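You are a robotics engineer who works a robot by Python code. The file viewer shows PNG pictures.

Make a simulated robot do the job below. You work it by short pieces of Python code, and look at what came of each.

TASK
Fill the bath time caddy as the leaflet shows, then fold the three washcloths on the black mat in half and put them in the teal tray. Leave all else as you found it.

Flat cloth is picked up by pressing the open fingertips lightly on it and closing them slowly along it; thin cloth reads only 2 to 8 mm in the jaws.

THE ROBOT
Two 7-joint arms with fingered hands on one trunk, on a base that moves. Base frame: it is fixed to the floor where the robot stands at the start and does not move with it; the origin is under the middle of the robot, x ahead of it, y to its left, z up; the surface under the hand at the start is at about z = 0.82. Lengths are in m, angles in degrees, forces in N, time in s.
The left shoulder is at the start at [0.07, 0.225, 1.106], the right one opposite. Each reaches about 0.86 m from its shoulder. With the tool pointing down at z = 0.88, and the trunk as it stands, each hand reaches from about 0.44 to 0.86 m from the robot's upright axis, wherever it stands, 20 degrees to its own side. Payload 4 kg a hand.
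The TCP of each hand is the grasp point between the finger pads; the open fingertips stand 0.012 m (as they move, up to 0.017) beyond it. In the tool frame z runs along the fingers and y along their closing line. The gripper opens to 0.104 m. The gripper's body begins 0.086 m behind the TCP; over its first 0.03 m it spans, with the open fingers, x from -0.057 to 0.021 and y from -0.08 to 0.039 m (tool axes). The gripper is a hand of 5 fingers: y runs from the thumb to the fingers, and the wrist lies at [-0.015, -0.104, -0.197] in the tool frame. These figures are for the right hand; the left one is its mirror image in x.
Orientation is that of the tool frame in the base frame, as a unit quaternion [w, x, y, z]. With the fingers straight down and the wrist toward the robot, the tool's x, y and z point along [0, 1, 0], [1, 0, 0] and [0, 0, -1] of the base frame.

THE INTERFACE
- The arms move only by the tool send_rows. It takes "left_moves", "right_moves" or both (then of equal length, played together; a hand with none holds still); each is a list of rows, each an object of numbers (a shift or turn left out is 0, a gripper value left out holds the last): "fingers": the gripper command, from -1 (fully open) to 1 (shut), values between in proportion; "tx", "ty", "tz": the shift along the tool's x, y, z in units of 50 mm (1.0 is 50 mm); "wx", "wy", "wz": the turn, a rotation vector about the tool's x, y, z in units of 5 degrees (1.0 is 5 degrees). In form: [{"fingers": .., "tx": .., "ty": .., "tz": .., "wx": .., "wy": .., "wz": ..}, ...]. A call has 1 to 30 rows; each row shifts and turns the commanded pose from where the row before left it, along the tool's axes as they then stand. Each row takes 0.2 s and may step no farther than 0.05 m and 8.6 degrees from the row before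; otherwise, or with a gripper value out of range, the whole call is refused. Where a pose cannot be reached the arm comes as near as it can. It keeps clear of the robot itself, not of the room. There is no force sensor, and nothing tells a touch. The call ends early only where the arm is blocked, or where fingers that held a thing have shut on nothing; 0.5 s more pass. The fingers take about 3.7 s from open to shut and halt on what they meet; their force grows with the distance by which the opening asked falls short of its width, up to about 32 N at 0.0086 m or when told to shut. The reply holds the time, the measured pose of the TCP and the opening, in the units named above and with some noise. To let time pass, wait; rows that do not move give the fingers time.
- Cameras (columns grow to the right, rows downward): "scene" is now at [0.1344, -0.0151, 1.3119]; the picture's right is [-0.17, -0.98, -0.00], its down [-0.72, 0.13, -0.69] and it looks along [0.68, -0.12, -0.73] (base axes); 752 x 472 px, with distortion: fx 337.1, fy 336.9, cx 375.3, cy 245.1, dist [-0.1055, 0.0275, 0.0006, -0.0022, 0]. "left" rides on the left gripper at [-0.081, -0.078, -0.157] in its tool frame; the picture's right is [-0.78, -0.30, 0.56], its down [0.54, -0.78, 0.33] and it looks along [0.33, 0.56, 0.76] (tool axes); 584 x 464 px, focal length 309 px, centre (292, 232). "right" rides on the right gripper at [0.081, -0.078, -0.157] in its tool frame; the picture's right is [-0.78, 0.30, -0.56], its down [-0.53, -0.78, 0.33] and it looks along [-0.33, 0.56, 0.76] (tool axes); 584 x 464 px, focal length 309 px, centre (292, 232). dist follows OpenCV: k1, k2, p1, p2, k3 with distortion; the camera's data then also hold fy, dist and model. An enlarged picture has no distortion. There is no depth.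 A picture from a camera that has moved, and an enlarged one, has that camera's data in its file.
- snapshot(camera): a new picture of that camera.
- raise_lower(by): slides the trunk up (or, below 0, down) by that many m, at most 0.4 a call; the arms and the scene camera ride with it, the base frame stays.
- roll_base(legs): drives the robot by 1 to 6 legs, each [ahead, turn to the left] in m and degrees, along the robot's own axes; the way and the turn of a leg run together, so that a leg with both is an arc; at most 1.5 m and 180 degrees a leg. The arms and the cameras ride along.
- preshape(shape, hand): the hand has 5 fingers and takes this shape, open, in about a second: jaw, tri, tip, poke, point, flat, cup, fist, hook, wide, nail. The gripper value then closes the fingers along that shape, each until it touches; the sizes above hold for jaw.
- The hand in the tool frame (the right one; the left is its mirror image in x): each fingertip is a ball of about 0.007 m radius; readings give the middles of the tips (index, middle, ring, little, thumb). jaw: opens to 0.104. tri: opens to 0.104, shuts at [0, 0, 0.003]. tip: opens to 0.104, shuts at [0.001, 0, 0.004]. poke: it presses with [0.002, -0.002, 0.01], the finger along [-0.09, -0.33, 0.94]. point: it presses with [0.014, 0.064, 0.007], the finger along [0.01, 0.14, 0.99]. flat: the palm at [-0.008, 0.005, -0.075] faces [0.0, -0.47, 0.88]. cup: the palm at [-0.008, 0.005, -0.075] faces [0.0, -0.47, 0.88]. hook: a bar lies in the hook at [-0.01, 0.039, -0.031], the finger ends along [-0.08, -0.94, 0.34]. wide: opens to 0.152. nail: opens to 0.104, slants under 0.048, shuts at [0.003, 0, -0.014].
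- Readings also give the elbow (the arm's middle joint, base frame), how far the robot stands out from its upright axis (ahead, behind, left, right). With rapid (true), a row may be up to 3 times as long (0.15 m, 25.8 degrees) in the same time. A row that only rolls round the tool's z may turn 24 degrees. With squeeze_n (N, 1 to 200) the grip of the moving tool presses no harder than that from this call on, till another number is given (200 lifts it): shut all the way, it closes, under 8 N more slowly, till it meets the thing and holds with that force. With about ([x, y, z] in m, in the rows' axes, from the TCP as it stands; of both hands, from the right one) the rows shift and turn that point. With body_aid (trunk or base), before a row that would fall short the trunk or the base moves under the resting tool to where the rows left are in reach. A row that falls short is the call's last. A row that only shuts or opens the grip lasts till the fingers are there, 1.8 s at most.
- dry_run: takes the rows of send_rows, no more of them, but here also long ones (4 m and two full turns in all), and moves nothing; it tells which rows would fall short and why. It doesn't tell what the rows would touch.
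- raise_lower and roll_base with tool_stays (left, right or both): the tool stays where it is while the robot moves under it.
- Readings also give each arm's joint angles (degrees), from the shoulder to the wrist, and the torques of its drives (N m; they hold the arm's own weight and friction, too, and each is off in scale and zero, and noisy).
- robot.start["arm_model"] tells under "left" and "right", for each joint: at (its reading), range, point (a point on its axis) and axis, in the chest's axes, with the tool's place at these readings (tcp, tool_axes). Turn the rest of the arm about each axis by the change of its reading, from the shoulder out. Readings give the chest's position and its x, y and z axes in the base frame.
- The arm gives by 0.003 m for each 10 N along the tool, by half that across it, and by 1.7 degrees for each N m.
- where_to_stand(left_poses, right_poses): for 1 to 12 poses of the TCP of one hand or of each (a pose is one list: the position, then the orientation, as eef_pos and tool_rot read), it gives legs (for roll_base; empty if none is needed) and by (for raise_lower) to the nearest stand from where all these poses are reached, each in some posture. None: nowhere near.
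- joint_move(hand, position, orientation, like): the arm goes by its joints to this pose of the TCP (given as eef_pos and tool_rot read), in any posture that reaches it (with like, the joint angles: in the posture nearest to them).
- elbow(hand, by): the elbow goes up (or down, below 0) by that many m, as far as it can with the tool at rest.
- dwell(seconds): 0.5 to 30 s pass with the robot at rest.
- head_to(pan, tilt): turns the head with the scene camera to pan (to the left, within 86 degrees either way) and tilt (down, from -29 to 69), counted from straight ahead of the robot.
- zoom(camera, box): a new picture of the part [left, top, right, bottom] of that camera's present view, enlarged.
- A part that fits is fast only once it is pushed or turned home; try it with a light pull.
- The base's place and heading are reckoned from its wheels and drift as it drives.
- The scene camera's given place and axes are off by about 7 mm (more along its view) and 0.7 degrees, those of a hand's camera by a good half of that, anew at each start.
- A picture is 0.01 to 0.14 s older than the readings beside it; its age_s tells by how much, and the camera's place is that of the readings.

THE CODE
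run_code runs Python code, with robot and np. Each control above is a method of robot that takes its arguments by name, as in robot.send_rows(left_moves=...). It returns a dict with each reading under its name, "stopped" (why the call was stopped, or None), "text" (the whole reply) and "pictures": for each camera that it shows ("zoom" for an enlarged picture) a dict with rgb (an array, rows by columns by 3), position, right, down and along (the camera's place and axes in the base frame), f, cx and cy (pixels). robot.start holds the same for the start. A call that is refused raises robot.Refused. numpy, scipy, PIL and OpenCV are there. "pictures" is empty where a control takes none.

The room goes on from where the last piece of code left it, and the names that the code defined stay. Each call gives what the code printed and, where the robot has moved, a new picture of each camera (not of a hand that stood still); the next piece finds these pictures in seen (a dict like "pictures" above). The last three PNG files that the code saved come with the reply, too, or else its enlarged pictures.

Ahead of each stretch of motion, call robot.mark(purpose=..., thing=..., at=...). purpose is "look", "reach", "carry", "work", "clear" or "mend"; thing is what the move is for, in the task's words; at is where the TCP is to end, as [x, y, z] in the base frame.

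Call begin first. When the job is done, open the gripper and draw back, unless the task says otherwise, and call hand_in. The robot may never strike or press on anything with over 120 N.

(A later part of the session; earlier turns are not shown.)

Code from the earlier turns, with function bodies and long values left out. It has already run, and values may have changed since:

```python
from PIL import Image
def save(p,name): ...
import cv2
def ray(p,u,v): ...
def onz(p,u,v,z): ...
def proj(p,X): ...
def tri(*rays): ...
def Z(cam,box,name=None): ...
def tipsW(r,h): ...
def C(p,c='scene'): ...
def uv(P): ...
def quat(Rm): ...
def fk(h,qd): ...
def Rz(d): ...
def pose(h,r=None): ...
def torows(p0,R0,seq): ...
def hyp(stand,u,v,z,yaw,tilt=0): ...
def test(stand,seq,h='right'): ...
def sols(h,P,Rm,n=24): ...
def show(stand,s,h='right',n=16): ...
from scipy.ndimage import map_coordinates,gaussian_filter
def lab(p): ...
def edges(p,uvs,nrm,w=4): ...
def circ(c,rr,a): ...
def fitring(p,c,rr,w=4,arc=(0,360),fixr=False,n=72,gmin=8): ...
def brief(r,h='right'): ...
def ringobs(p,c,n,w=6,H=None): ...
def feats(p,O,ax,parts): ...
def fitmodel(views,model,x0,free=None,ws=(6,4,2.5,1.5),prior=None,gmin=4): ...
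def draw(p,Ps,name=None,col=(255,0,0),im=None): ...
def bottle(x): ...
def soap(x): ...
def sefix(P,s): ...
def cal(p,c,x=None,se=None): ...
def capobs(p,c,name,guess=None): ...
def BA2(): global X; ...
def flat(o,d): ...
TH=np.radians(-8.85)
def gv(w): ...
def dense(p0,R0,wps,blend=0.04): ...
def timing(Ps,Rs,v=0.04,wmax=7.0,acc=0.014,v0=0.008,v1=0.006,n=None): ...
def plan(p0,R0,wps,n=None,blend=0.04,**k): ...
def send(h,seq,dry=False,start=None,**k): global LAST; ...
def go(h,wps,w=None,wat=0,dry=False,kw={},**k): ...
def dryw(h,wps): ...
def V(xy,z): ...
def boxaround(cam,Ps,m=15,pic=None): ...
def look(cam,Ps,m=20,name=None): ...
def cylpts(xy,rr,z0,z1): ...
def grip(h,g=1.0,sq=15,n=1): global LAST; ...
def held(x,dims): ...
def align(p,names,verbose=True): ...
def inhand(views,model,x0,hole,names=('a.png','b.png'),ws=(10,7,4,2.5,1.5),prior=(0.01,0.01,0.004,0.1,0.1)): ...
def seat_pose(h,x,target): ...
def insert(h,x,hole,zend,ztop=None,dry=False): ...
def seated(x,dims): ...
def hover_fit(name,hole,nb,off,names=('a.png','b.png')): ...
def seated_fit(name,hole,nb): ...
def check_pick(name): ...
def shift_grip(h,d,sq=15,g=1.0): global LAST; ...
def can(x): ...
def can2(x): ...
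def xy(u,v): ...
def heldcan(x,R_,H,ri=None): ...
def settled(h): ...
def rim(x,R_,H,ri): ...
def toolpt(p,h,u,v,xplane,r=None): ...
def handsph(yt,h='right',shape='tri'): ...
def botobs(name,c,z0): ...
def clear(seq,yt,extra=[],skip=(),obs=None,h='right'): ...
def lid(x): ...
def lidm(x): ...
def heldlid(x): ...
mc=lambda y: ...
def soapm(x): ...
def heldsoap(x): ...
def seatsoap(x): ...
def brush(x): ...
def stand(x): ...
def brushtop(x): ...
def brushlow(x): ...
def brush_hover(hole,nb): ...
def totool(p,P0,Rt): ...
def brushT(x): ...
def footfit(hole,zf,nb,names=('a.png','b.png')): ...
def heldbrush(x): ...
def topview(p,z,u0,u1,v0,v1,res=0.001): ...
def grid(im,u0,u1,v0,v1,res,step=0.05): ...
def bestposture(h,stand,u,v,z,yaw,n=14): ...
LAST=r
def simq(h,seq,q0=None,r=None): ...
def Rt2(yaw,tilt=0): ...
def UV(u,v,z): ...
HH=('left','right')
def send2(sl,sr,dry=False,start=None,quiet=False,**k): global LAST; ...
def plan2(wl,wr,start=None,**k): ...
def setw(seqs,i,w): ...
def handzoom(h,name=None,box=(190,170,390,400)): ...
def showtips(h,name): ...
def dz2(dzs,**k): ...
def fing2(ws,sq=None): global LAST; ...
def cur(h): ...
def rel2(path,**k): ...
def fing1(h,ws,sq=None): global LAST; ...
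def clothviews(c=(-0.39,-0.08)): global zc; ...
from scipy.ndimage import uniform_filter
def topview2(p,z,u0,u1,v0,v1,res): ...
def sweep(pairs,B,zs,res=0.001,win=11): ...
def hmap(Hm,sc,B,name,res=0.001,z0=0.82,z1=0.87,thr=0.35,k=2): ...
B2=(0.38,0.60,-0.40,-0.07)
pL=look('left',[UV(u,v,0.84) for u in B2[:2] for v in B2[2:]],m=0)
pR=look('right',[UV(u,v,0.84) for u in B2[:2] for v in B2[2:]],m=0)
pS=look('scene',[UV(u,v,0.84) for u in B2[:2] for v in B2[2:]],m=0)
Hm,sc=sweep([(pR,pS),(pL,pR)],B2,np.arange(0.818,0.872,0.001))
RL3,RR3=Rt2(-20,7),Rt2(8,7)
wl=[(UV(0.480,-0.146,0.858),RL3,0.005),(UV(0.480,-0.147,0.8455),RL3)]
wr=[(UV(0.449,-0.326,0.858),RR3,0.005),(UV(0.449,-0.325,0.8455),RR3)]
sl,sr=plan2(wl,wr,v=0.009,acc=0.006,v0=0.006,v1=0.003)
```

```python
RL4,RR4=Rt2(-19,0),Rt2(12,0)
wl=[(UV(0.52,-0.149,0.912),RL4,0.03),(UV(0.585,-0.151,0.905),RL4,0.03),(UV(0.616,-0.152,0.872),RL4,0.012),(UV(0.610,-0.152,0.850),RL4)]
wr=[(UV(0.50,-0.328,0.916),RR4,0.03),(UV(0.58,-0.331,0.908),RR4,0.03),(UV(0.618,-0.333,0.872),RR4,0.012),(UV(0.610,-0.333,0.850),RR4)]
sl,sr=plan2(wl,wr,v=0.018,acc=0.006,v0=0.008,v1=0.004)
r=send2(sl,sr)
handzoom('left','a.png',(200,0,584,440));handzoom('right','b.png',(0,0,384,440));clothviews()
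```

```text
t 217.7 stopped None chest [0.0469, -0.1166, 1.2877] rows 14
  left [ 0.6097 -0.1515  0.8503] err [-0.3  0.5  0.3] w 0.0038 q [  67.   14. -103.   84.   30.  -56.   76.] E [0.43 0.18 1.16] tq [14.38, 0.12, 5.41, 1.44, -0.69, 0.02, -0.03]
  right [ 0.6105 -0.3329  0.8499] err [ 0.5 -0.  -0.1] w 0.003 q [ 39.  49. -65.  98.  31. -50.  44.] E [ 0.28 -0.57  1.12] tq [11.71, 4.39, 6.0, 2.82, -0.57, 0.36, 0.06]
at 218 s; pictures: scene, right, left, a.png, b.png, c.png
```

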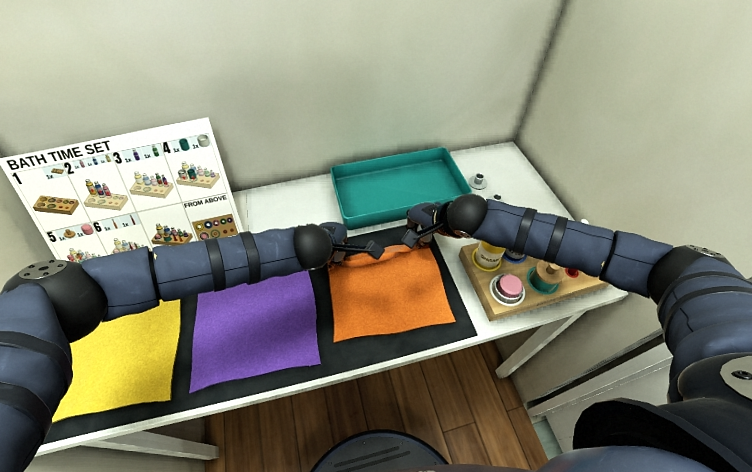

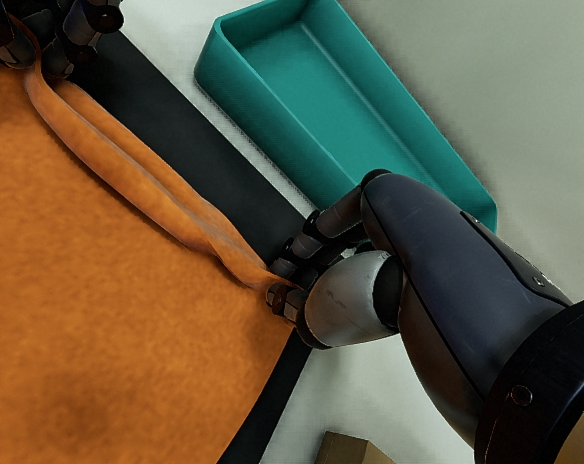

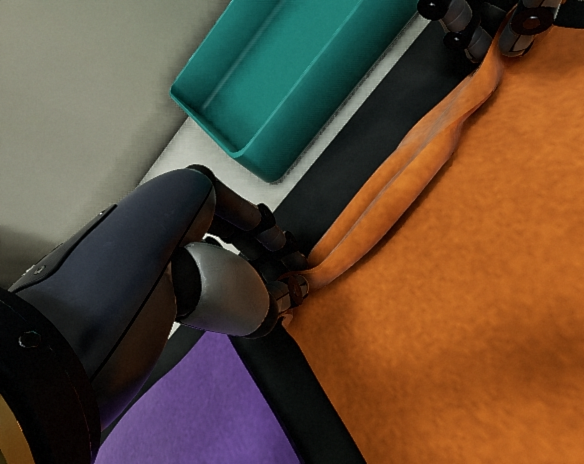

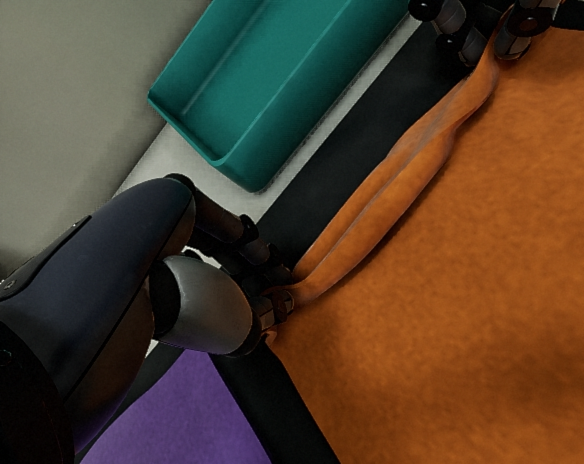

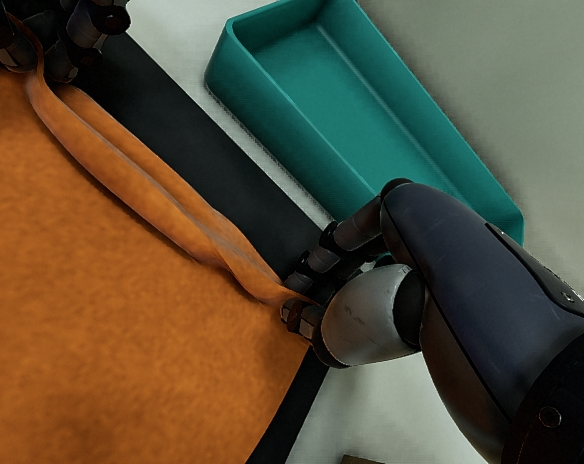

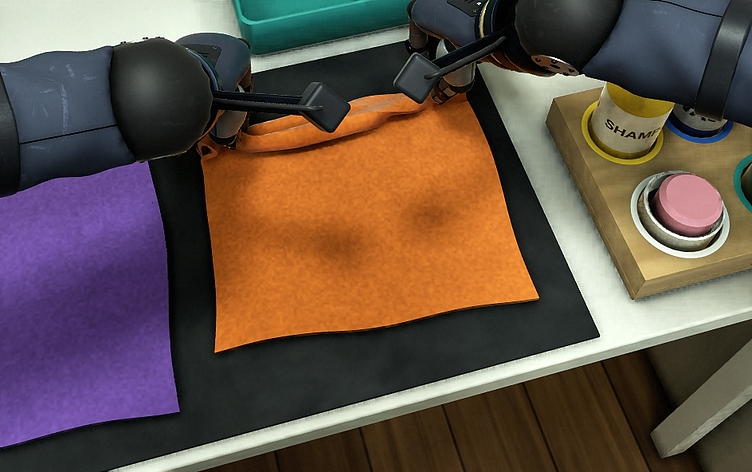

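```python
S=[]
for h,Rm in(('left',Rt2(-19,1)),('right',Rt2(12,1))):
    c,_=cur(h);S.append([[UV(c[0]+du,c[1],z),Rm,None] for du,z in((0.005,0.847),(0.010,0.842),(0.012,0.8385),(0.012,0.837))])
r=send2(*S)
r=fing2([0.02,0.035,0.05,0.066])
handzoom('left','a.png',(200,0,584,440));handzoom('right','b.png',(0,0,384,440));clothviews()
```

```text
t 218.7 stopped None chest [0.0454, -0.1158, 1.2878] rows 4
  left [ 0.622  -0.1517  0.84  ] err [ 0.3 -0.3  3. ] w 0.0038 q [  66.   13. -103.   80.   29.  -53.   75.] E [0.43 0.17 1.15] tq [11.2, 0.84, 3.82, 1.03, -0.11, -0.17, 0.0]
  right [ 0.6219 -0.3325  0.8401] err [-0.6  0.5  3.1] w 0.003 q [ 39.  47. -65.  94.  31. -47.  43.] E [ 0.29 -0.56  1.11] tq [10.79, 4.81, 5.61, 2.0, -0.75, 0.04, 0.0]
t 221.2 None
  left [ 0.6216 -0.1518  0.837 ] w 0.0714 [[-0.0053, 0.0408, 0.0049], [0.0107, 0.0402, 0.0044], [0.0277, 0.0407, 0.0012], [0.0413, 0.0433, -0.0133], [0.0001, -0.0492, 0.0019]]
  right [ 0.6224 -0.3335  0.838 ] w 0.0697 [[0.0058, 0.0398, 0.0041], [-0.0112, 0.0397, 0.0036], [-0.0272, 0.0411, 0.0005], [-0.042, 0.0419, -0.012], [0.0003, -0.0471, 0.0023]]
at 221 s; pictures: scene, right, left, a.png, b.png, c.png
```

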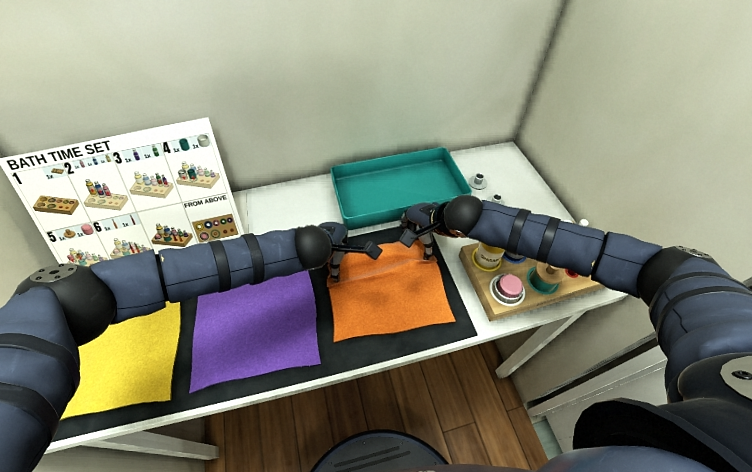

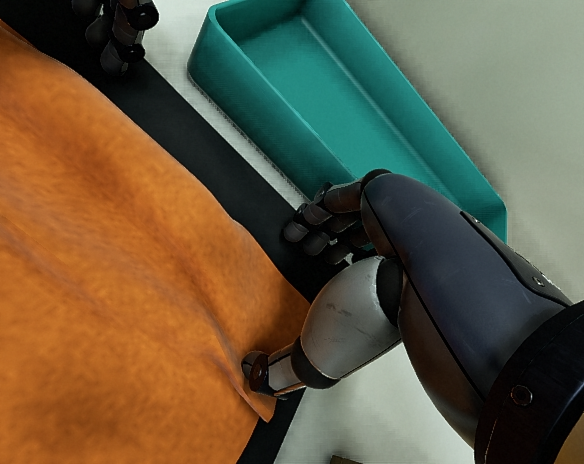

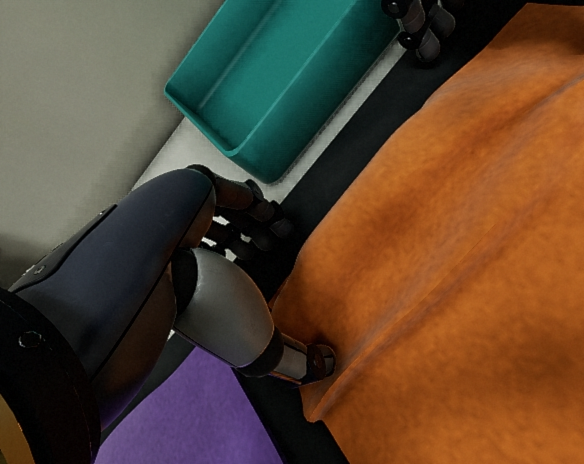

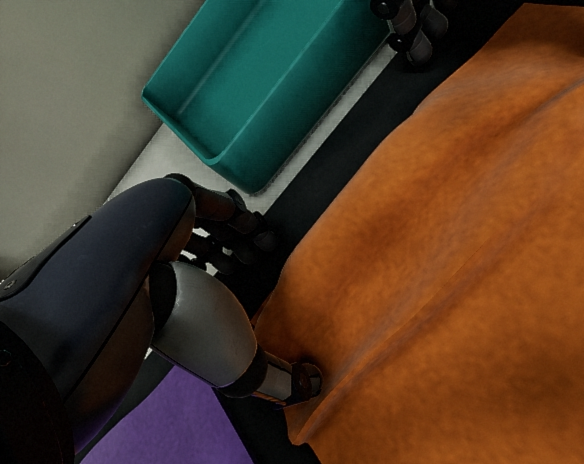

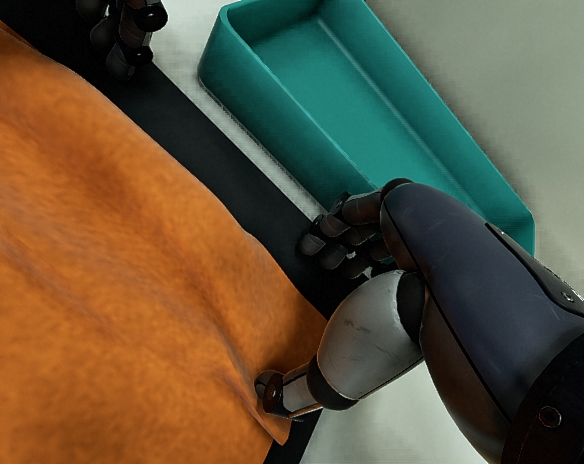

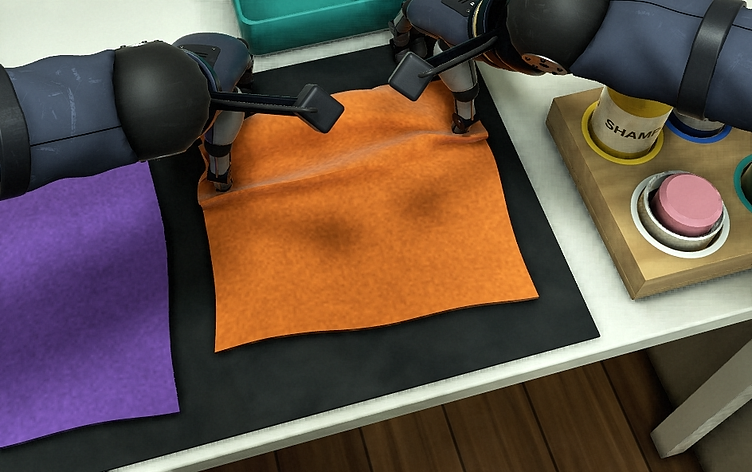

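```python
B2=(0.39,0.70,-0.40,-0.07)
pL=look('left',[UV(u,v,0.83) for u in (0.52,0.68) for v in (-0.36,-0.11)],m=0);pR=look('right',[UV(u,v,0.83) for u in (0.52,0.68) for v in (-0.36,-0.11)],m=0);pS=look('scene',[UV(u,v,0.83) for u in B2[:2] for v in B2[2:]],m=0)
Hm,sc=sweep([(pR,pS),(pL,pS),(pL,pR)],B2,np.arange(0.818,0.86,0.001));hmap(Hm,sc,B2,'a.png',z1=0.85,thr=0.25)
save(grid(topview(pS,0.829,*B2,res=0.0005),*B2,0.0005),'b.png')
for v in(-0.17,-0.20,-0.24,-0.28,-0.31):
    j=int((B2[3]-v)/0.001);print(v,[(round(B2[1]-i*0.001,3),round(float(np.median(Hm[i,j-4:j+5])),3)) for i in range(40,180,6) if np.median(sc[i,j-4:j+5])>0.25])
```

```text
-0.17 [(0.66, 0.843), (0.654, 0.85), (0.648, 0.827), (0.642, 0.818), (0.636, 0.835), (0.63, 0.842), (0.624, 0.843), (0.618, 0.847), (0.612, 0.848), (0.606, 0.849), (0.6, 0.851), (0.594, 0.819), (0.588, 0.824), (0.564, 0.842), (0.558, 0.844)]
-0.2 [(0.66, 0.843), (0.654, 0.823), (0.648, 0.83), (0.642, 0.83), (0.636, 0.839), (0.63, 0.847), (0.624, 0.855), (0.618, 0.86), (0.612, 0.826), (0.606, 0.842), (0.6, 0.833), (0.594, 0.83), (0.588, 0.827), (0.582, 0.828), (0.576, 0.844)]
-0.24 [(0.66, 0.847), (0.654, 0.853), (0.648, 0.859), (0.642, 0.835), (0.636, 0.847), (0.63, 0.852), (0.624, 0.859), (0.618, 0.86), (0.612, 0.846), (0.606, 0.846), (0.6, 0.841), (0.594, 0.828), (0.588, 0.828), (0.582, 0.83), (0.576, 0.832), (0.57, 0.837), (0.564, 0.84), (0.558, 0.841), (0.552, 0.839), (0.546, 0.83), (0.54, 0.832)]
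-0.28 [(0.66, 0.826), (0.654, 0.83), (0.648, 0.83), (0.642, 0.837), (0.636, 0.836), (0.63, 0.845), (0.624, 0.851), (0.618, 0.859), (0.612, 0.86), (0.606, 0.845), (0.6, 0.845), (0.594, 0.835), (0.588, 0.832), (0.582, 0.833), (0.576, 0.836), (0.564, 0.84), (0.552, 0.832), (0.546, 0.829)]
-0.31 [(0.66, 0.849), (0.654, 0.86), (0.648, 0.832), (0.642, 0.835), (0.636, 0.83), (0.63, 0.838), (0.624, 0.841), (0.618, 0.847), (0.612, 0.853), (0.606, 0.86), (0.6, 0.824), (0.594, 0.839), (0.588, 0.836), (0.582, 0.837), (0.576, 0.839), (0.57, 0.84)]
at 221 s; pictures: a.png, b.png
```

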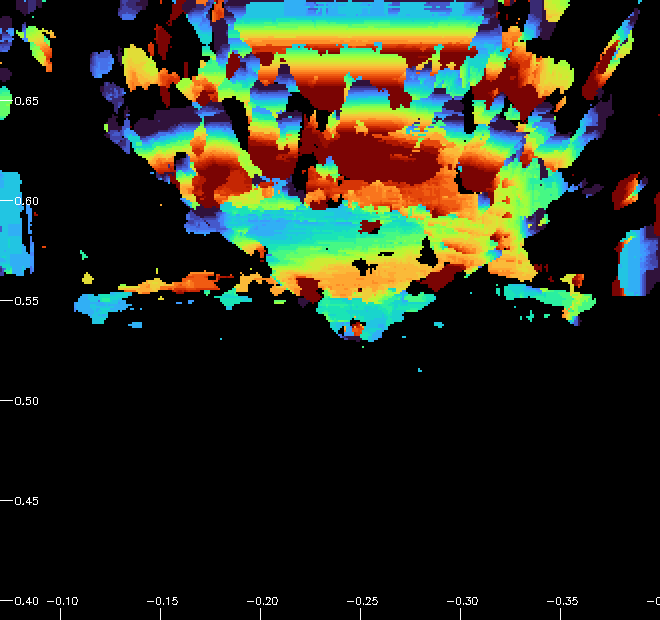

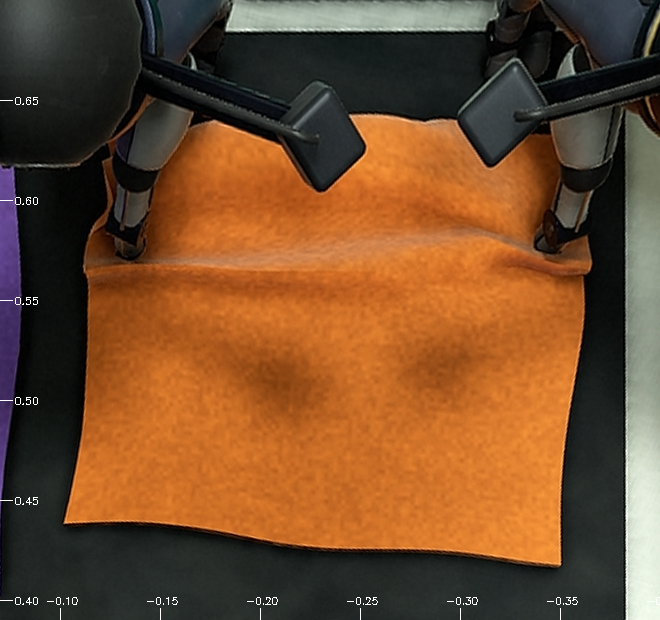

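```python
robot.mark(purpose='reach',thing='orange washcloth',at=[*map(float,xy(0.541,-0.328)),0.837])
RL5,RR5=Rt2(-19,1.5),Rt2(12,1.5)
cl,_=cur('left');cr,_=cur('right')
wl=[(UV(cl[0],cl[1],0.868),RL5,0.015),(UV(0.557,-0.147,0.868),RL5,0.012),(UV(0.557,-0.147,0.858),RL5)]
wr=[(UV(cr[0],cr[1],0.868),RR5,0.015),(UV(0.541,-0.328,0.868),RR5,0.012),(UV(0.541,-0.328,0.858),RR5)]
sl,sr=plan2(wl,wr,v=0.02,acc=0.008);sl[2][2]=gv(0.056);sr[2][2]=gv(0.060)
r=send2(sl,sr)
B2=(0.39,0.70,-0.40,-0.07)
pL=C(robot.snapshot(camera='left')['pictures']['left'],'left');pR=C(robot.snapshot(camera='right')['pictures']['right'],'right')
pS=look('scene',[UV(u,v,0.83) for u in B2[:2] for v in B2[2:]],m=0)
save(grid(topview(pS,0.829,*B2,res=0.0005),*B2,0.0005),'c.png')
def showtips(h,name,box=(150,110,450,420)):
    p=handzoom(h,None,box);T=tipsW(LAST,h)[[0,1,4]];F=T.copy();F[:,2]=0.828
    im=draw(p,[T]);draw(p,[F],name,col=(0,255,0),im=im);print(h,np.round([[*uv(t),t[2]] for t in T],4).tolist())
showtips('left','a.png');showtips('right','b.png')
```

```text
t 223.4 stopped None chest [0.0469, -0.1166, 1.2861] rows 8
  left [ 0.5579 -0.1463  0.8577] err [ 0.9  0.5 -0.3] w 0.0564 q [  66.   18. -104.   97.   23.  -63.   83.] E [0.42 0.2  1.15] tq [13.0, 0.07, 5.69, 2.16, -0.65, 0.14, 0.01]
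  right [ 0.5406 -0.3283  0.8569] err [-0.4 -0.3 -1.1] w 0.0597 q [ 32.  56. -64. 114.  21. -53.  55.] E [ 0.24 -0.6   1.12] tq [9.43, 4.71, 5.58, 3.5, -0.44, 0.44, -0.01]
left [[0.5892, -0.1632, 0.8548], [0.5953, -0.1474, 0.8552], [0.5234, -0.1345, 0.8542]]
right [[0.5754, -0.3151, 0.8548], [0.579, -0.3322, 0.8539], [0.5038, -0.3361, 0.8529]]
at 223 s; pictures: scene, right, left, c.png, a.png, b.png
```

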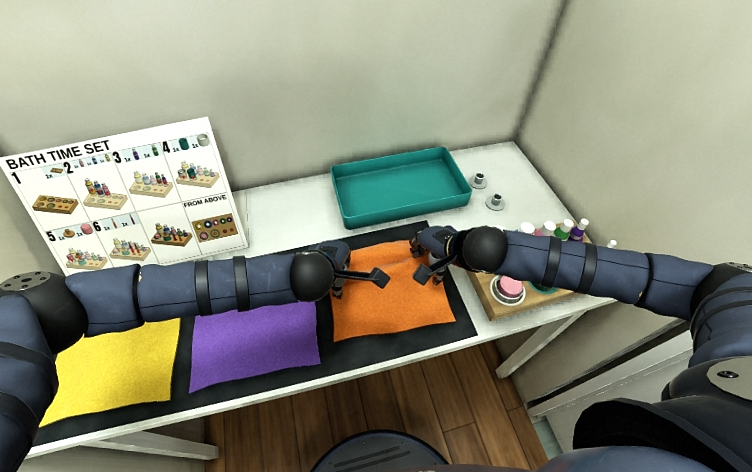

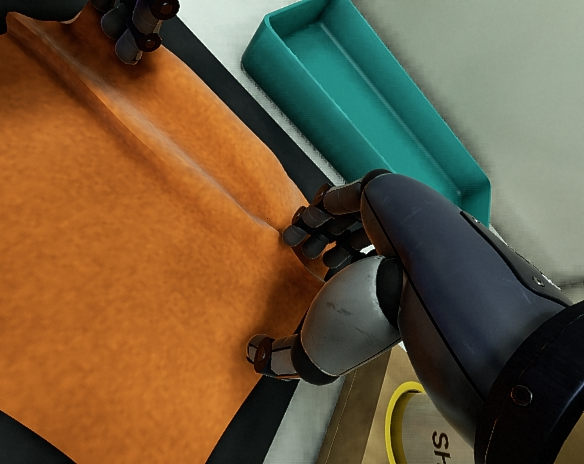

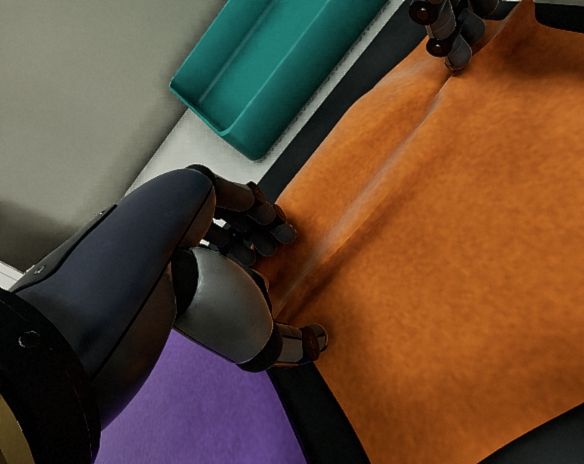

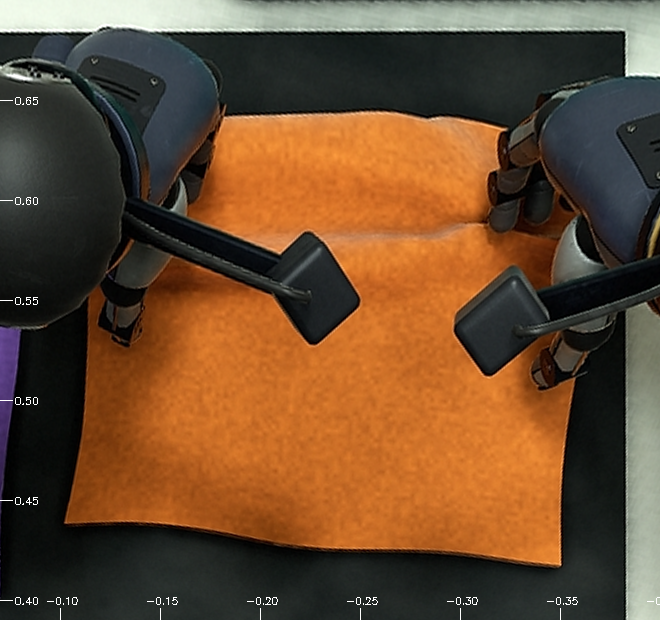

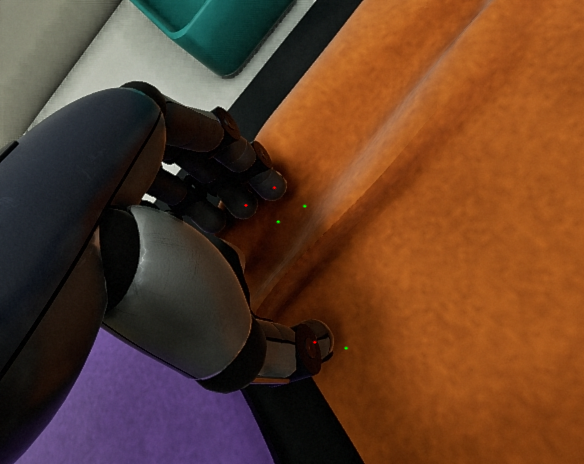

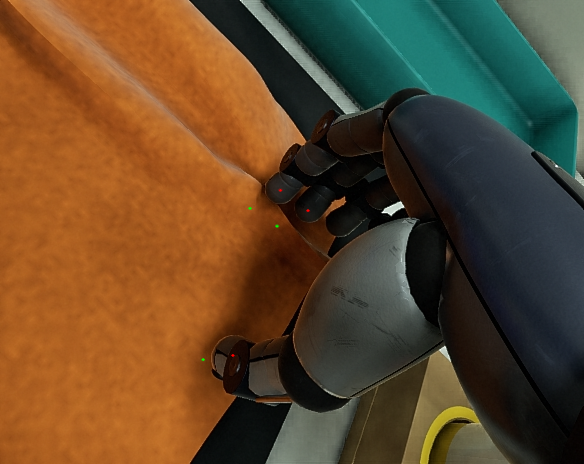

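```python
def press2(z=0.8352):
    S=[]
    for h in HH:
        c,Rm=cur(h);zs=[q for q in(0.850,0.843,0.838) if q<c[2]-0.003]+[z];S.append([[UV(c[0],c[1],q),Rm,None] for q in zs])
    n=max(map(len,S));S=[s+[s[-1]]*(n-len(s)) for s in S]
    return send2(*S)
r=press2()
robot.mark(purpose='work',thing='orange washcloth',at=[*map(float,xy(0.541,-0.328)),0.96])
r=fing2([0.051,0.046,0.041,0.036,0.031,0.026],20)
handzoom('left','a.png',(200,0,584,440));handzoom('right','b.png',(0,0,384,440));clothviews()
```

```text
t 224.4 stopped None chest [0.0463, -0.1163, 1.2863] rows 4
  left [ 0.5574 -0.1465  0.8379] err [-0.5 -0.1  2.7] w 0.0564 q [  63.   17. -104.   95.   20.  -62.   84.] E [0.42 0.19 1.14] tq [10.92, -0.16, 4.14, 1.65, -0.28, 0.21, -0.11]
  right [ 0.541  -0.3271  0.8374] err [0.5 1.2 2.2] w 0.06 q [ 30.  55. -65. 111.  19. -51.  55.] E [ 0.24 -0.59  1.11] tq [8.13, 5.21, 4.12, 2.2, -0.3, 0.01, -0.07]
t 228.4 None
  left [ 0.5576 -0.1466  0.8359] w 0.023 [[-0.0038, 0.0137, 0.002], [0.0115, 0.0177, 0.0033], [0.0275, 0.016, 0.0006], [0.0431, 0.0178, -0.0116], [-0.0011, -0.0062, -0.0002]]
  right [ 0.5414 -0.3274  0.8367] w 0.0228 [[0.0055, 0.0158, 0.003], [-0.0116, 0.0191, 0.0025], [-0.0273, 0.016, 0.0012], [-0.0416, 0.0171, -0.0111], [0.0015, -0.0079, 0.0008]]
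at 229 s; pictures: scene, right, left, a.png, b.png, c.png
```

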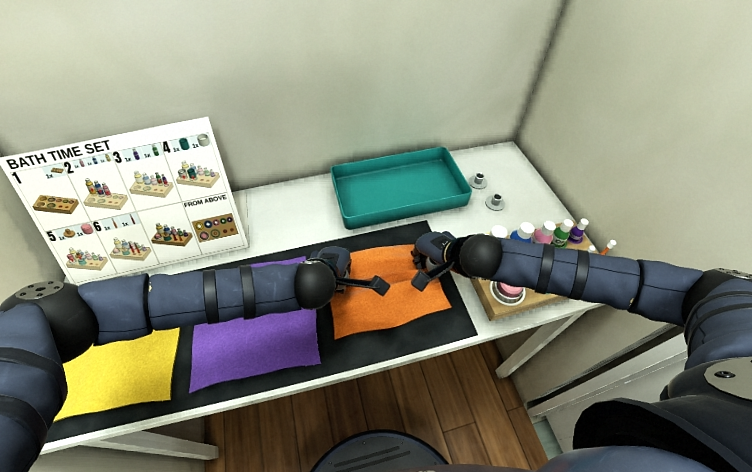

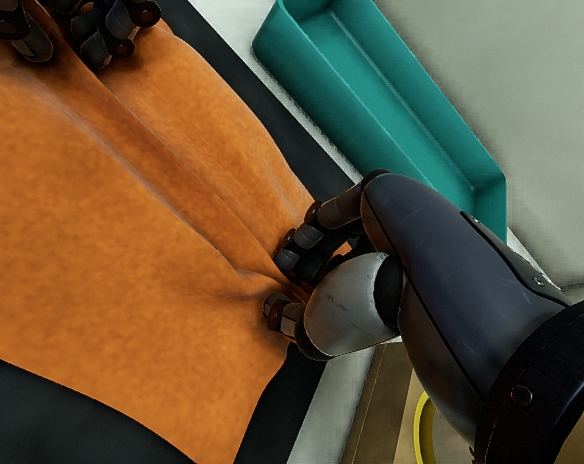

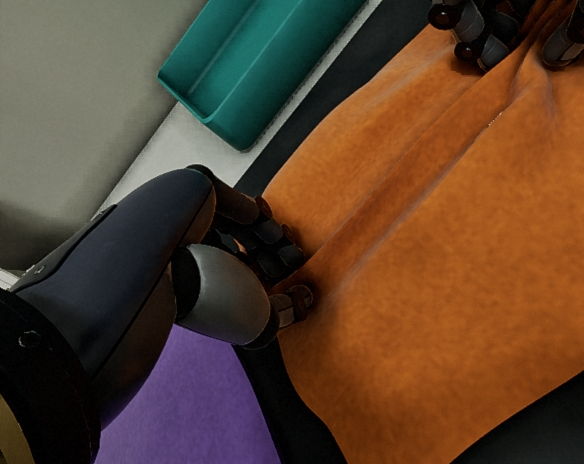

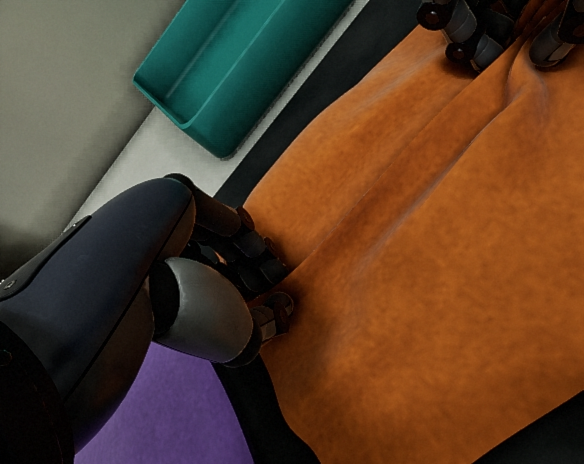

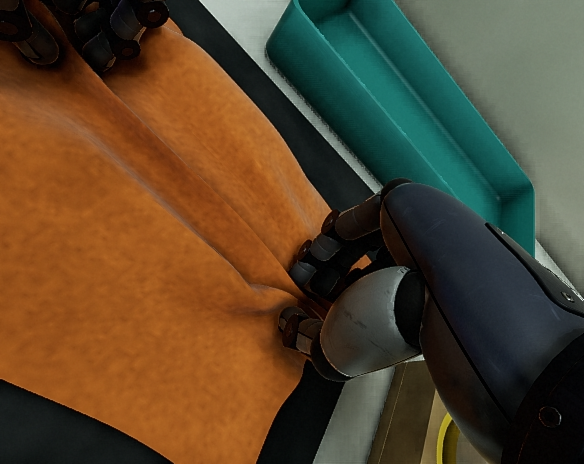

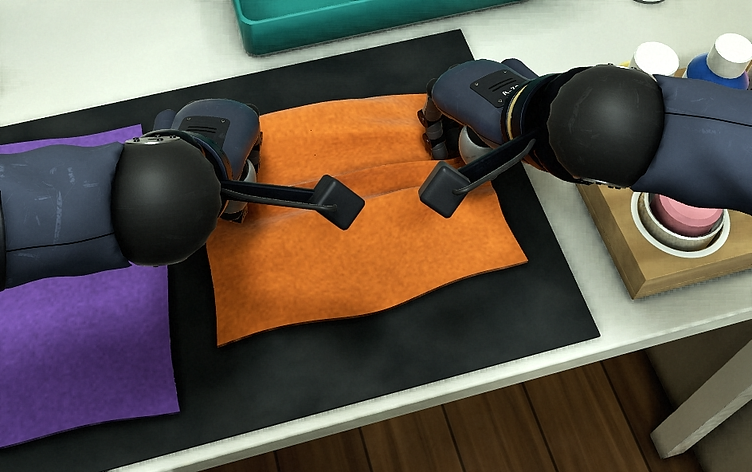

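```python
fing2([0.019,0.013,0],20)
clothviews()
handzoom('left','a.png');handzoom('right','b.png')
```

```text
t 230.3 None
  left [ 0.5578 -0.1465  0.8365] w 0.0122 [[-0.0059, 0.0121, 0.0024], [0.0116, 0.0132, 0.0038], [0.0278, 0.011, -0.0001], [0.0423, 0.0122, -0.0121], [-0.0013, -0.0035, 0.0004]]
  right [ 0.5417 -0.3265  0.8374] w 0.0114 [[0.0065, 0.0117, 0.0029], [-0.0106, 0.0153, 0.0041], [-0.0278, 0.0106, 0.0014], [-0.0432, 0.0114, -0.0116], [0.0003, -0.0075, 0.0027]]
at 230 s; pictures: scene, right, left, c.png, a.png, b.png
```

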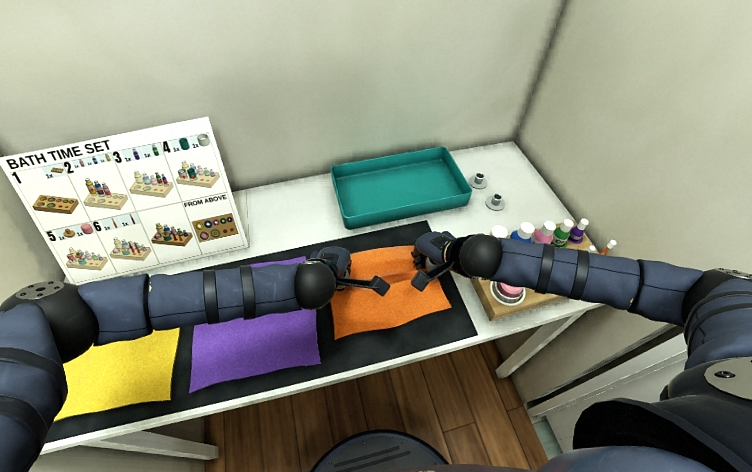

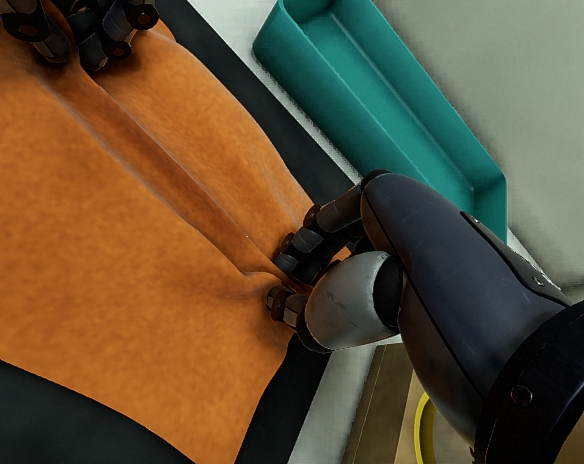

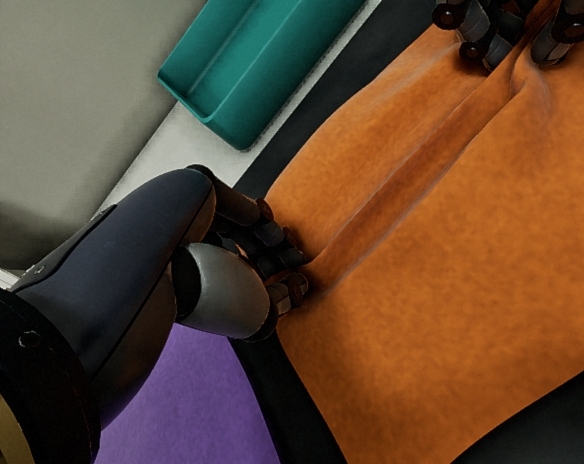

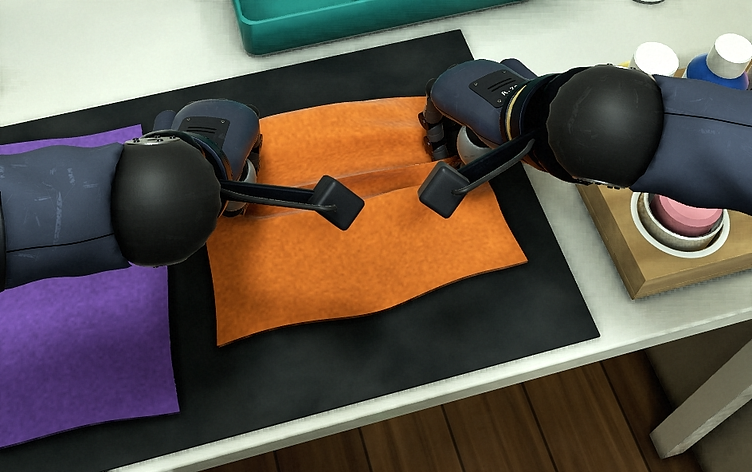

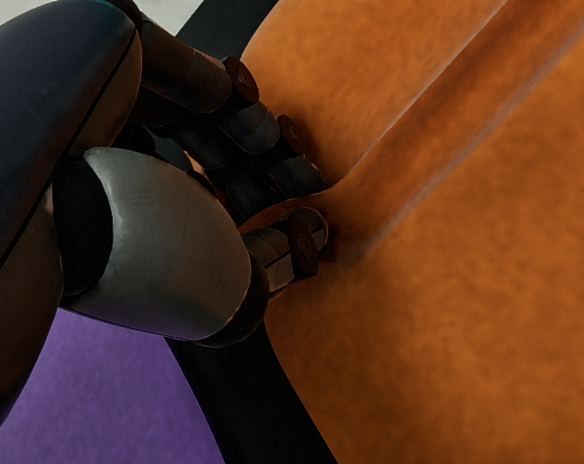

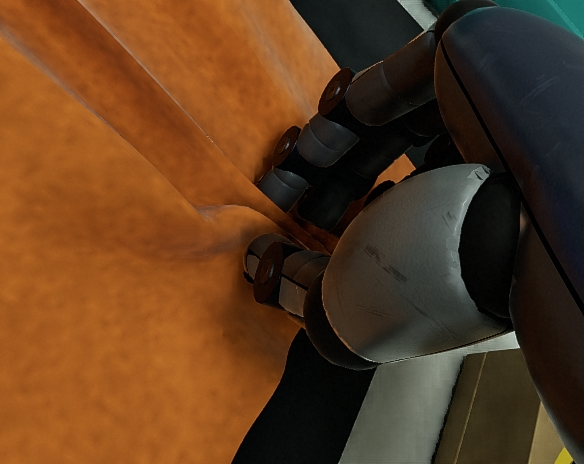

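```python
cl,Rl=cur('left');cr,Rr=cur('right')
robot.mark(purpose='work',thing='orange washcloth',at=[float(x) for x in UV(cr[0],cr[1],0.97)])
path=[(0,0,z) for z in (0.004,0.011,0.021,0.034,0.05,0.068,0.086,0.103,0.118,0.128,0.133)]
rel2(path)
zc=look('scene',[UV(u,v,z) for u in(0.42,0.66) for v in (-0.39,-0.08) for z in (0.82,0.98)],m=5,name='c.png')
```

```text
t 232.9 stopped None chest [0.0471, -0.1166, 1.287] rows 11
  left [ 0.5581 -0.1472  0.9682] err [ 0.2 -0.7 -1.3] w 0.0055 q [ 75.  20. -97. 108.  35. -73.  80.] E [0.44 0.21 1.2 ] tq [13.95, 0.13, 6.62, 0.96, -0.78, -0.01, -0.05]
  right [ 0.5411 -0.3274  0.9685] err [-0.7 -0.9 -1.9] w 0.0063 q [ 42.  62. -60. 126.  36. -65.  52.] E [ 0.25 -0.62  1.17] tq [10.25, 5.43, 6.07, 2.57, -0.49, 0.27, -0.01]
at 233 s; pictures: scene, right, left, c.png
```

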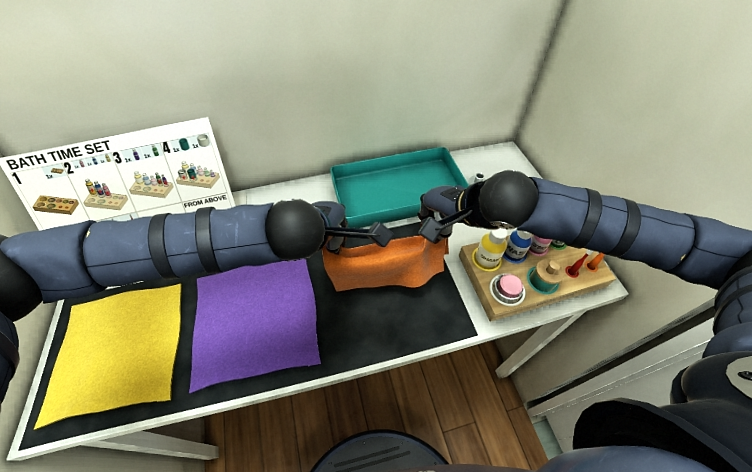

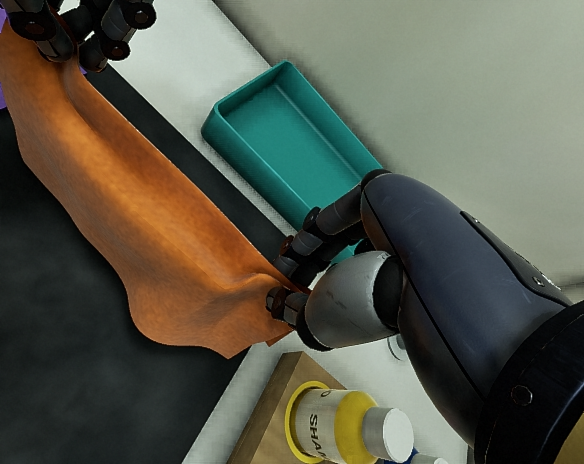

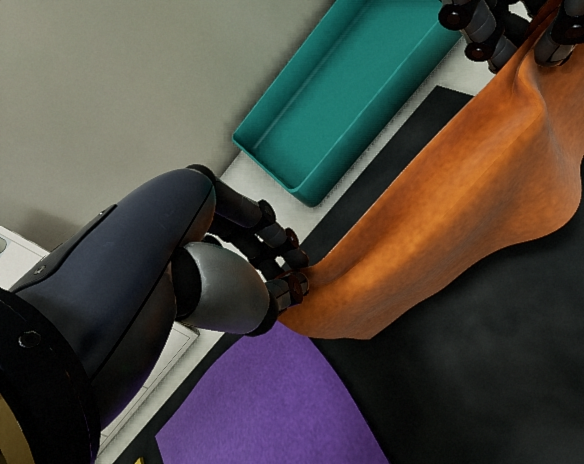

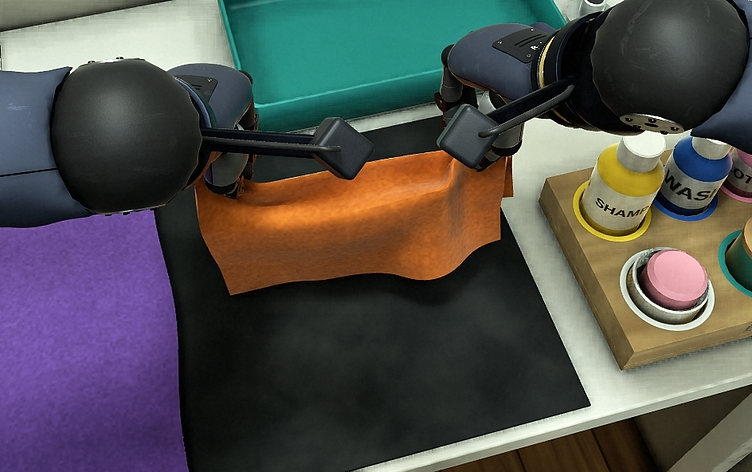

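```python
pl=C(seen['left'],'left');pr=C(seen['right'],'right')
def T3(*a):
    r=tri(*a) if False else None
zr=look('right',[UV(u,v,z) for u in(0.48,0.60) for v in (-0.38,-0.32) for z in (0.83,0.96)],m=5,name='b.png')
zl=look('left',[UV(u,v,z) for u in(0.48,0.60) for v in (-0.16,-0.10) for z in (0.83,0.96)],m=5,name='a.png')
zs=look('scene',[UV(u,v,z) for u in(0.48,0.60) for v in (-0.38,-0.28) for z in (0.83,0.96)],m=5,name='c.png')
```

```text
at 234 s; pictures: b.png, a.png, c.png
```

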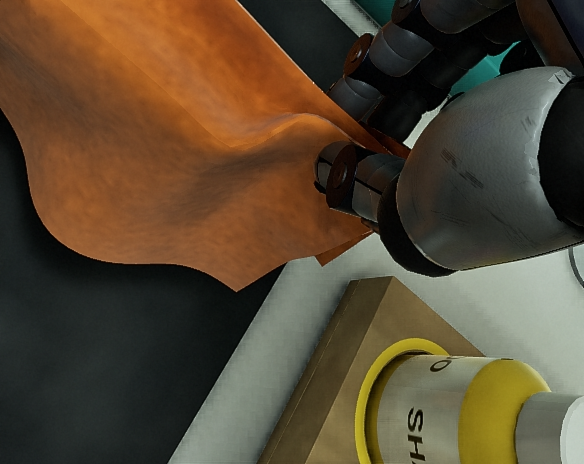

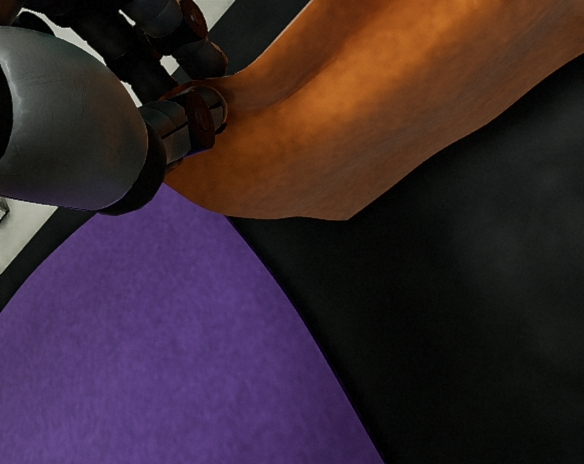

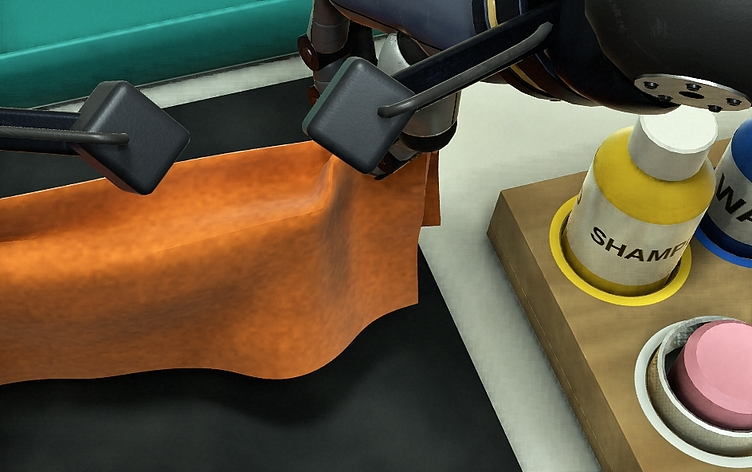

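```python
def T(*a):
    X,e=tri(*[ray(p,*q) for p,q in a]);print(np.round([*uv(X),X[2]],4),np.round(e,4));return X
T((zr,(237,292)),(zs,(418,303)))
T((zr,(322,266)),(zs,(440,225)))
T((zl,(347,220)),(zc,(231,295)))
T((zl,(347,220)),(pr,(22,160)))
```

```text
[ 0.5171 -0.3572  0.8644] [0.0007 0.0007]
[ 0.5319 -0.3665  0.9041] [0.0005 0.0005]
[ 0.547  -0.1279  0.8241] [0.0011 0.0011]
[ 0.5422 -0.131   0.8412] [0.0001 0.0001]
at 234 s; pictures: none, as the robot has not moved
```

```python
def enh(p,name,g=0.6):
    im=(255*(p['rgb']/255.)**g).astype(np.uint8);Image.fromarray(im).save(name)
from PIL import Image
z1=C(Z('right',(215,280,325,368),None),'right');enh(z1,'a.png')
z2=look('scene',[UV(u,v,z) for u in(0.52,0.56) for v in (-0.375,-0.34) for z in (0.85,0.96)],m=3);enh(z2,'b.png')
z3=look('scene',[UV(u,v,z) for u in(0.53,0.58) for v in (-0.16,-0.10) for z in (0.83,0.97)],m=3);enh(z3,'c.png')
```

```text
at 234 s; pictures: a.png, b.png, c.png
```

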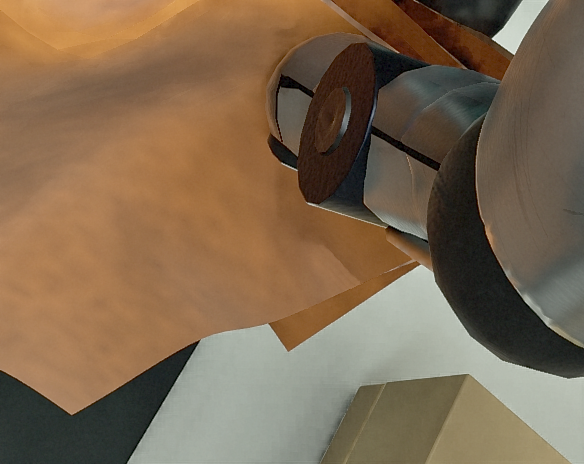

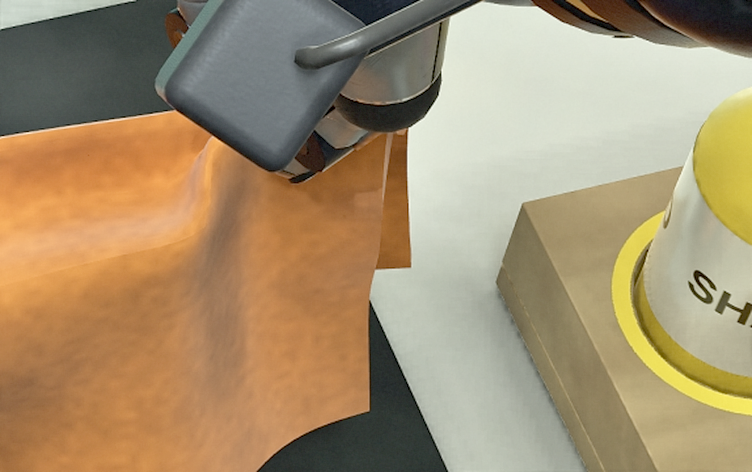

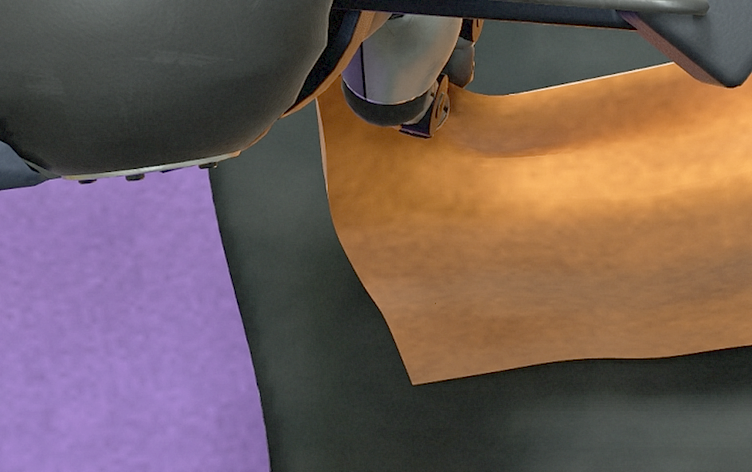

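```python
zo=look('scene',[UV(u,v,0.83) for u in(0.37,0.70) for v in (-0.39,-0.08)],m=5)
for n,q in dict(NL=(218,346),Nm=(380,310),NR=(527,262),FL=(262,116),Fm=(340,101),FR=(425,97),lineL=(300,119),lineR=(420,109),ridgeNear=(400,188)).items():
    X=onz(zo,*q,0.828);print(n,np.round(uv(X),4))
def shifted(p,d):
    p=dict(p);p['position']=np.array(p['position'])+d;return p
prl=shifted(pr,[0,0,-0.1311]);pll=shifted(pl,[0,0,-0.1317])
for n,q in dict(FRc=(358,243),F1=(310,200),F2=(260,130),F3=(200,65),FL=(160,22),side1=(290,338),side2=(255,415),side3=(237,460),N1=(0,361),N2=(100,408),N3=(195,463)).items():
    X=onz(prl,*q,0.828);print('R',n,np.round(uv(X),4))
for n,q in dict(FLc=(268,195),F1=(300,145),F2=(360,90),F3=(430,28),side1=(278,335),side2=(345,462),N1=(452,462),N2=(583,373)).items():
    X=onz(pll,*q,0.828);print('L',n,np.round(uv(X),4))
```

```text
NL [ 0.4426 -0.1051]
Nm [ 0.4385 -0.2298]
NR [ 0.4468 -0.3528]
FL [ 0.6363 -0.1809]
Fm [ 0.634  -0.2514]
FR [ 0.6186 -0.3257]
lineL [ 0.6245 -0.2124]
lineR [ 0.6074 -0.3173]
ridgeNear [ 0.5359 -0.2764]
R FRc [ 0.628  -0.3678]
R F1 [ 0.6223 -0.3118]
R F2 [ 0.6368 -0.2463]
R F3 [ 0.6383 -0.1834]
R FL [ 0.639  -0.1451]
R side1 [ 0.5228 -0.3519]
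R side2 [ 0.4771 -0.3544]
R side3 [ 0.4567 -0.3567]
R N1 [ 0.4386 -0.2487]
R N2 [ 0.4438 -0.289 ]
R N3 [ 0.4467 -0.3383]
L FLc [ 0.639 -0.173]
L F1 [ 0.6478 -0.2202]
L F2 [ 0.6343 -0.2791]
L F3 [ 0.6193 -0.3372]
L side1 [ 0.5458 -0.1147]
L side2 [ 0.4716 -0.1089]
L N1 [ 0.4455 -0.1501]
L N2 [ 0.439  -0.2107]
at 234 s; pictures: 533_zoom.png
```

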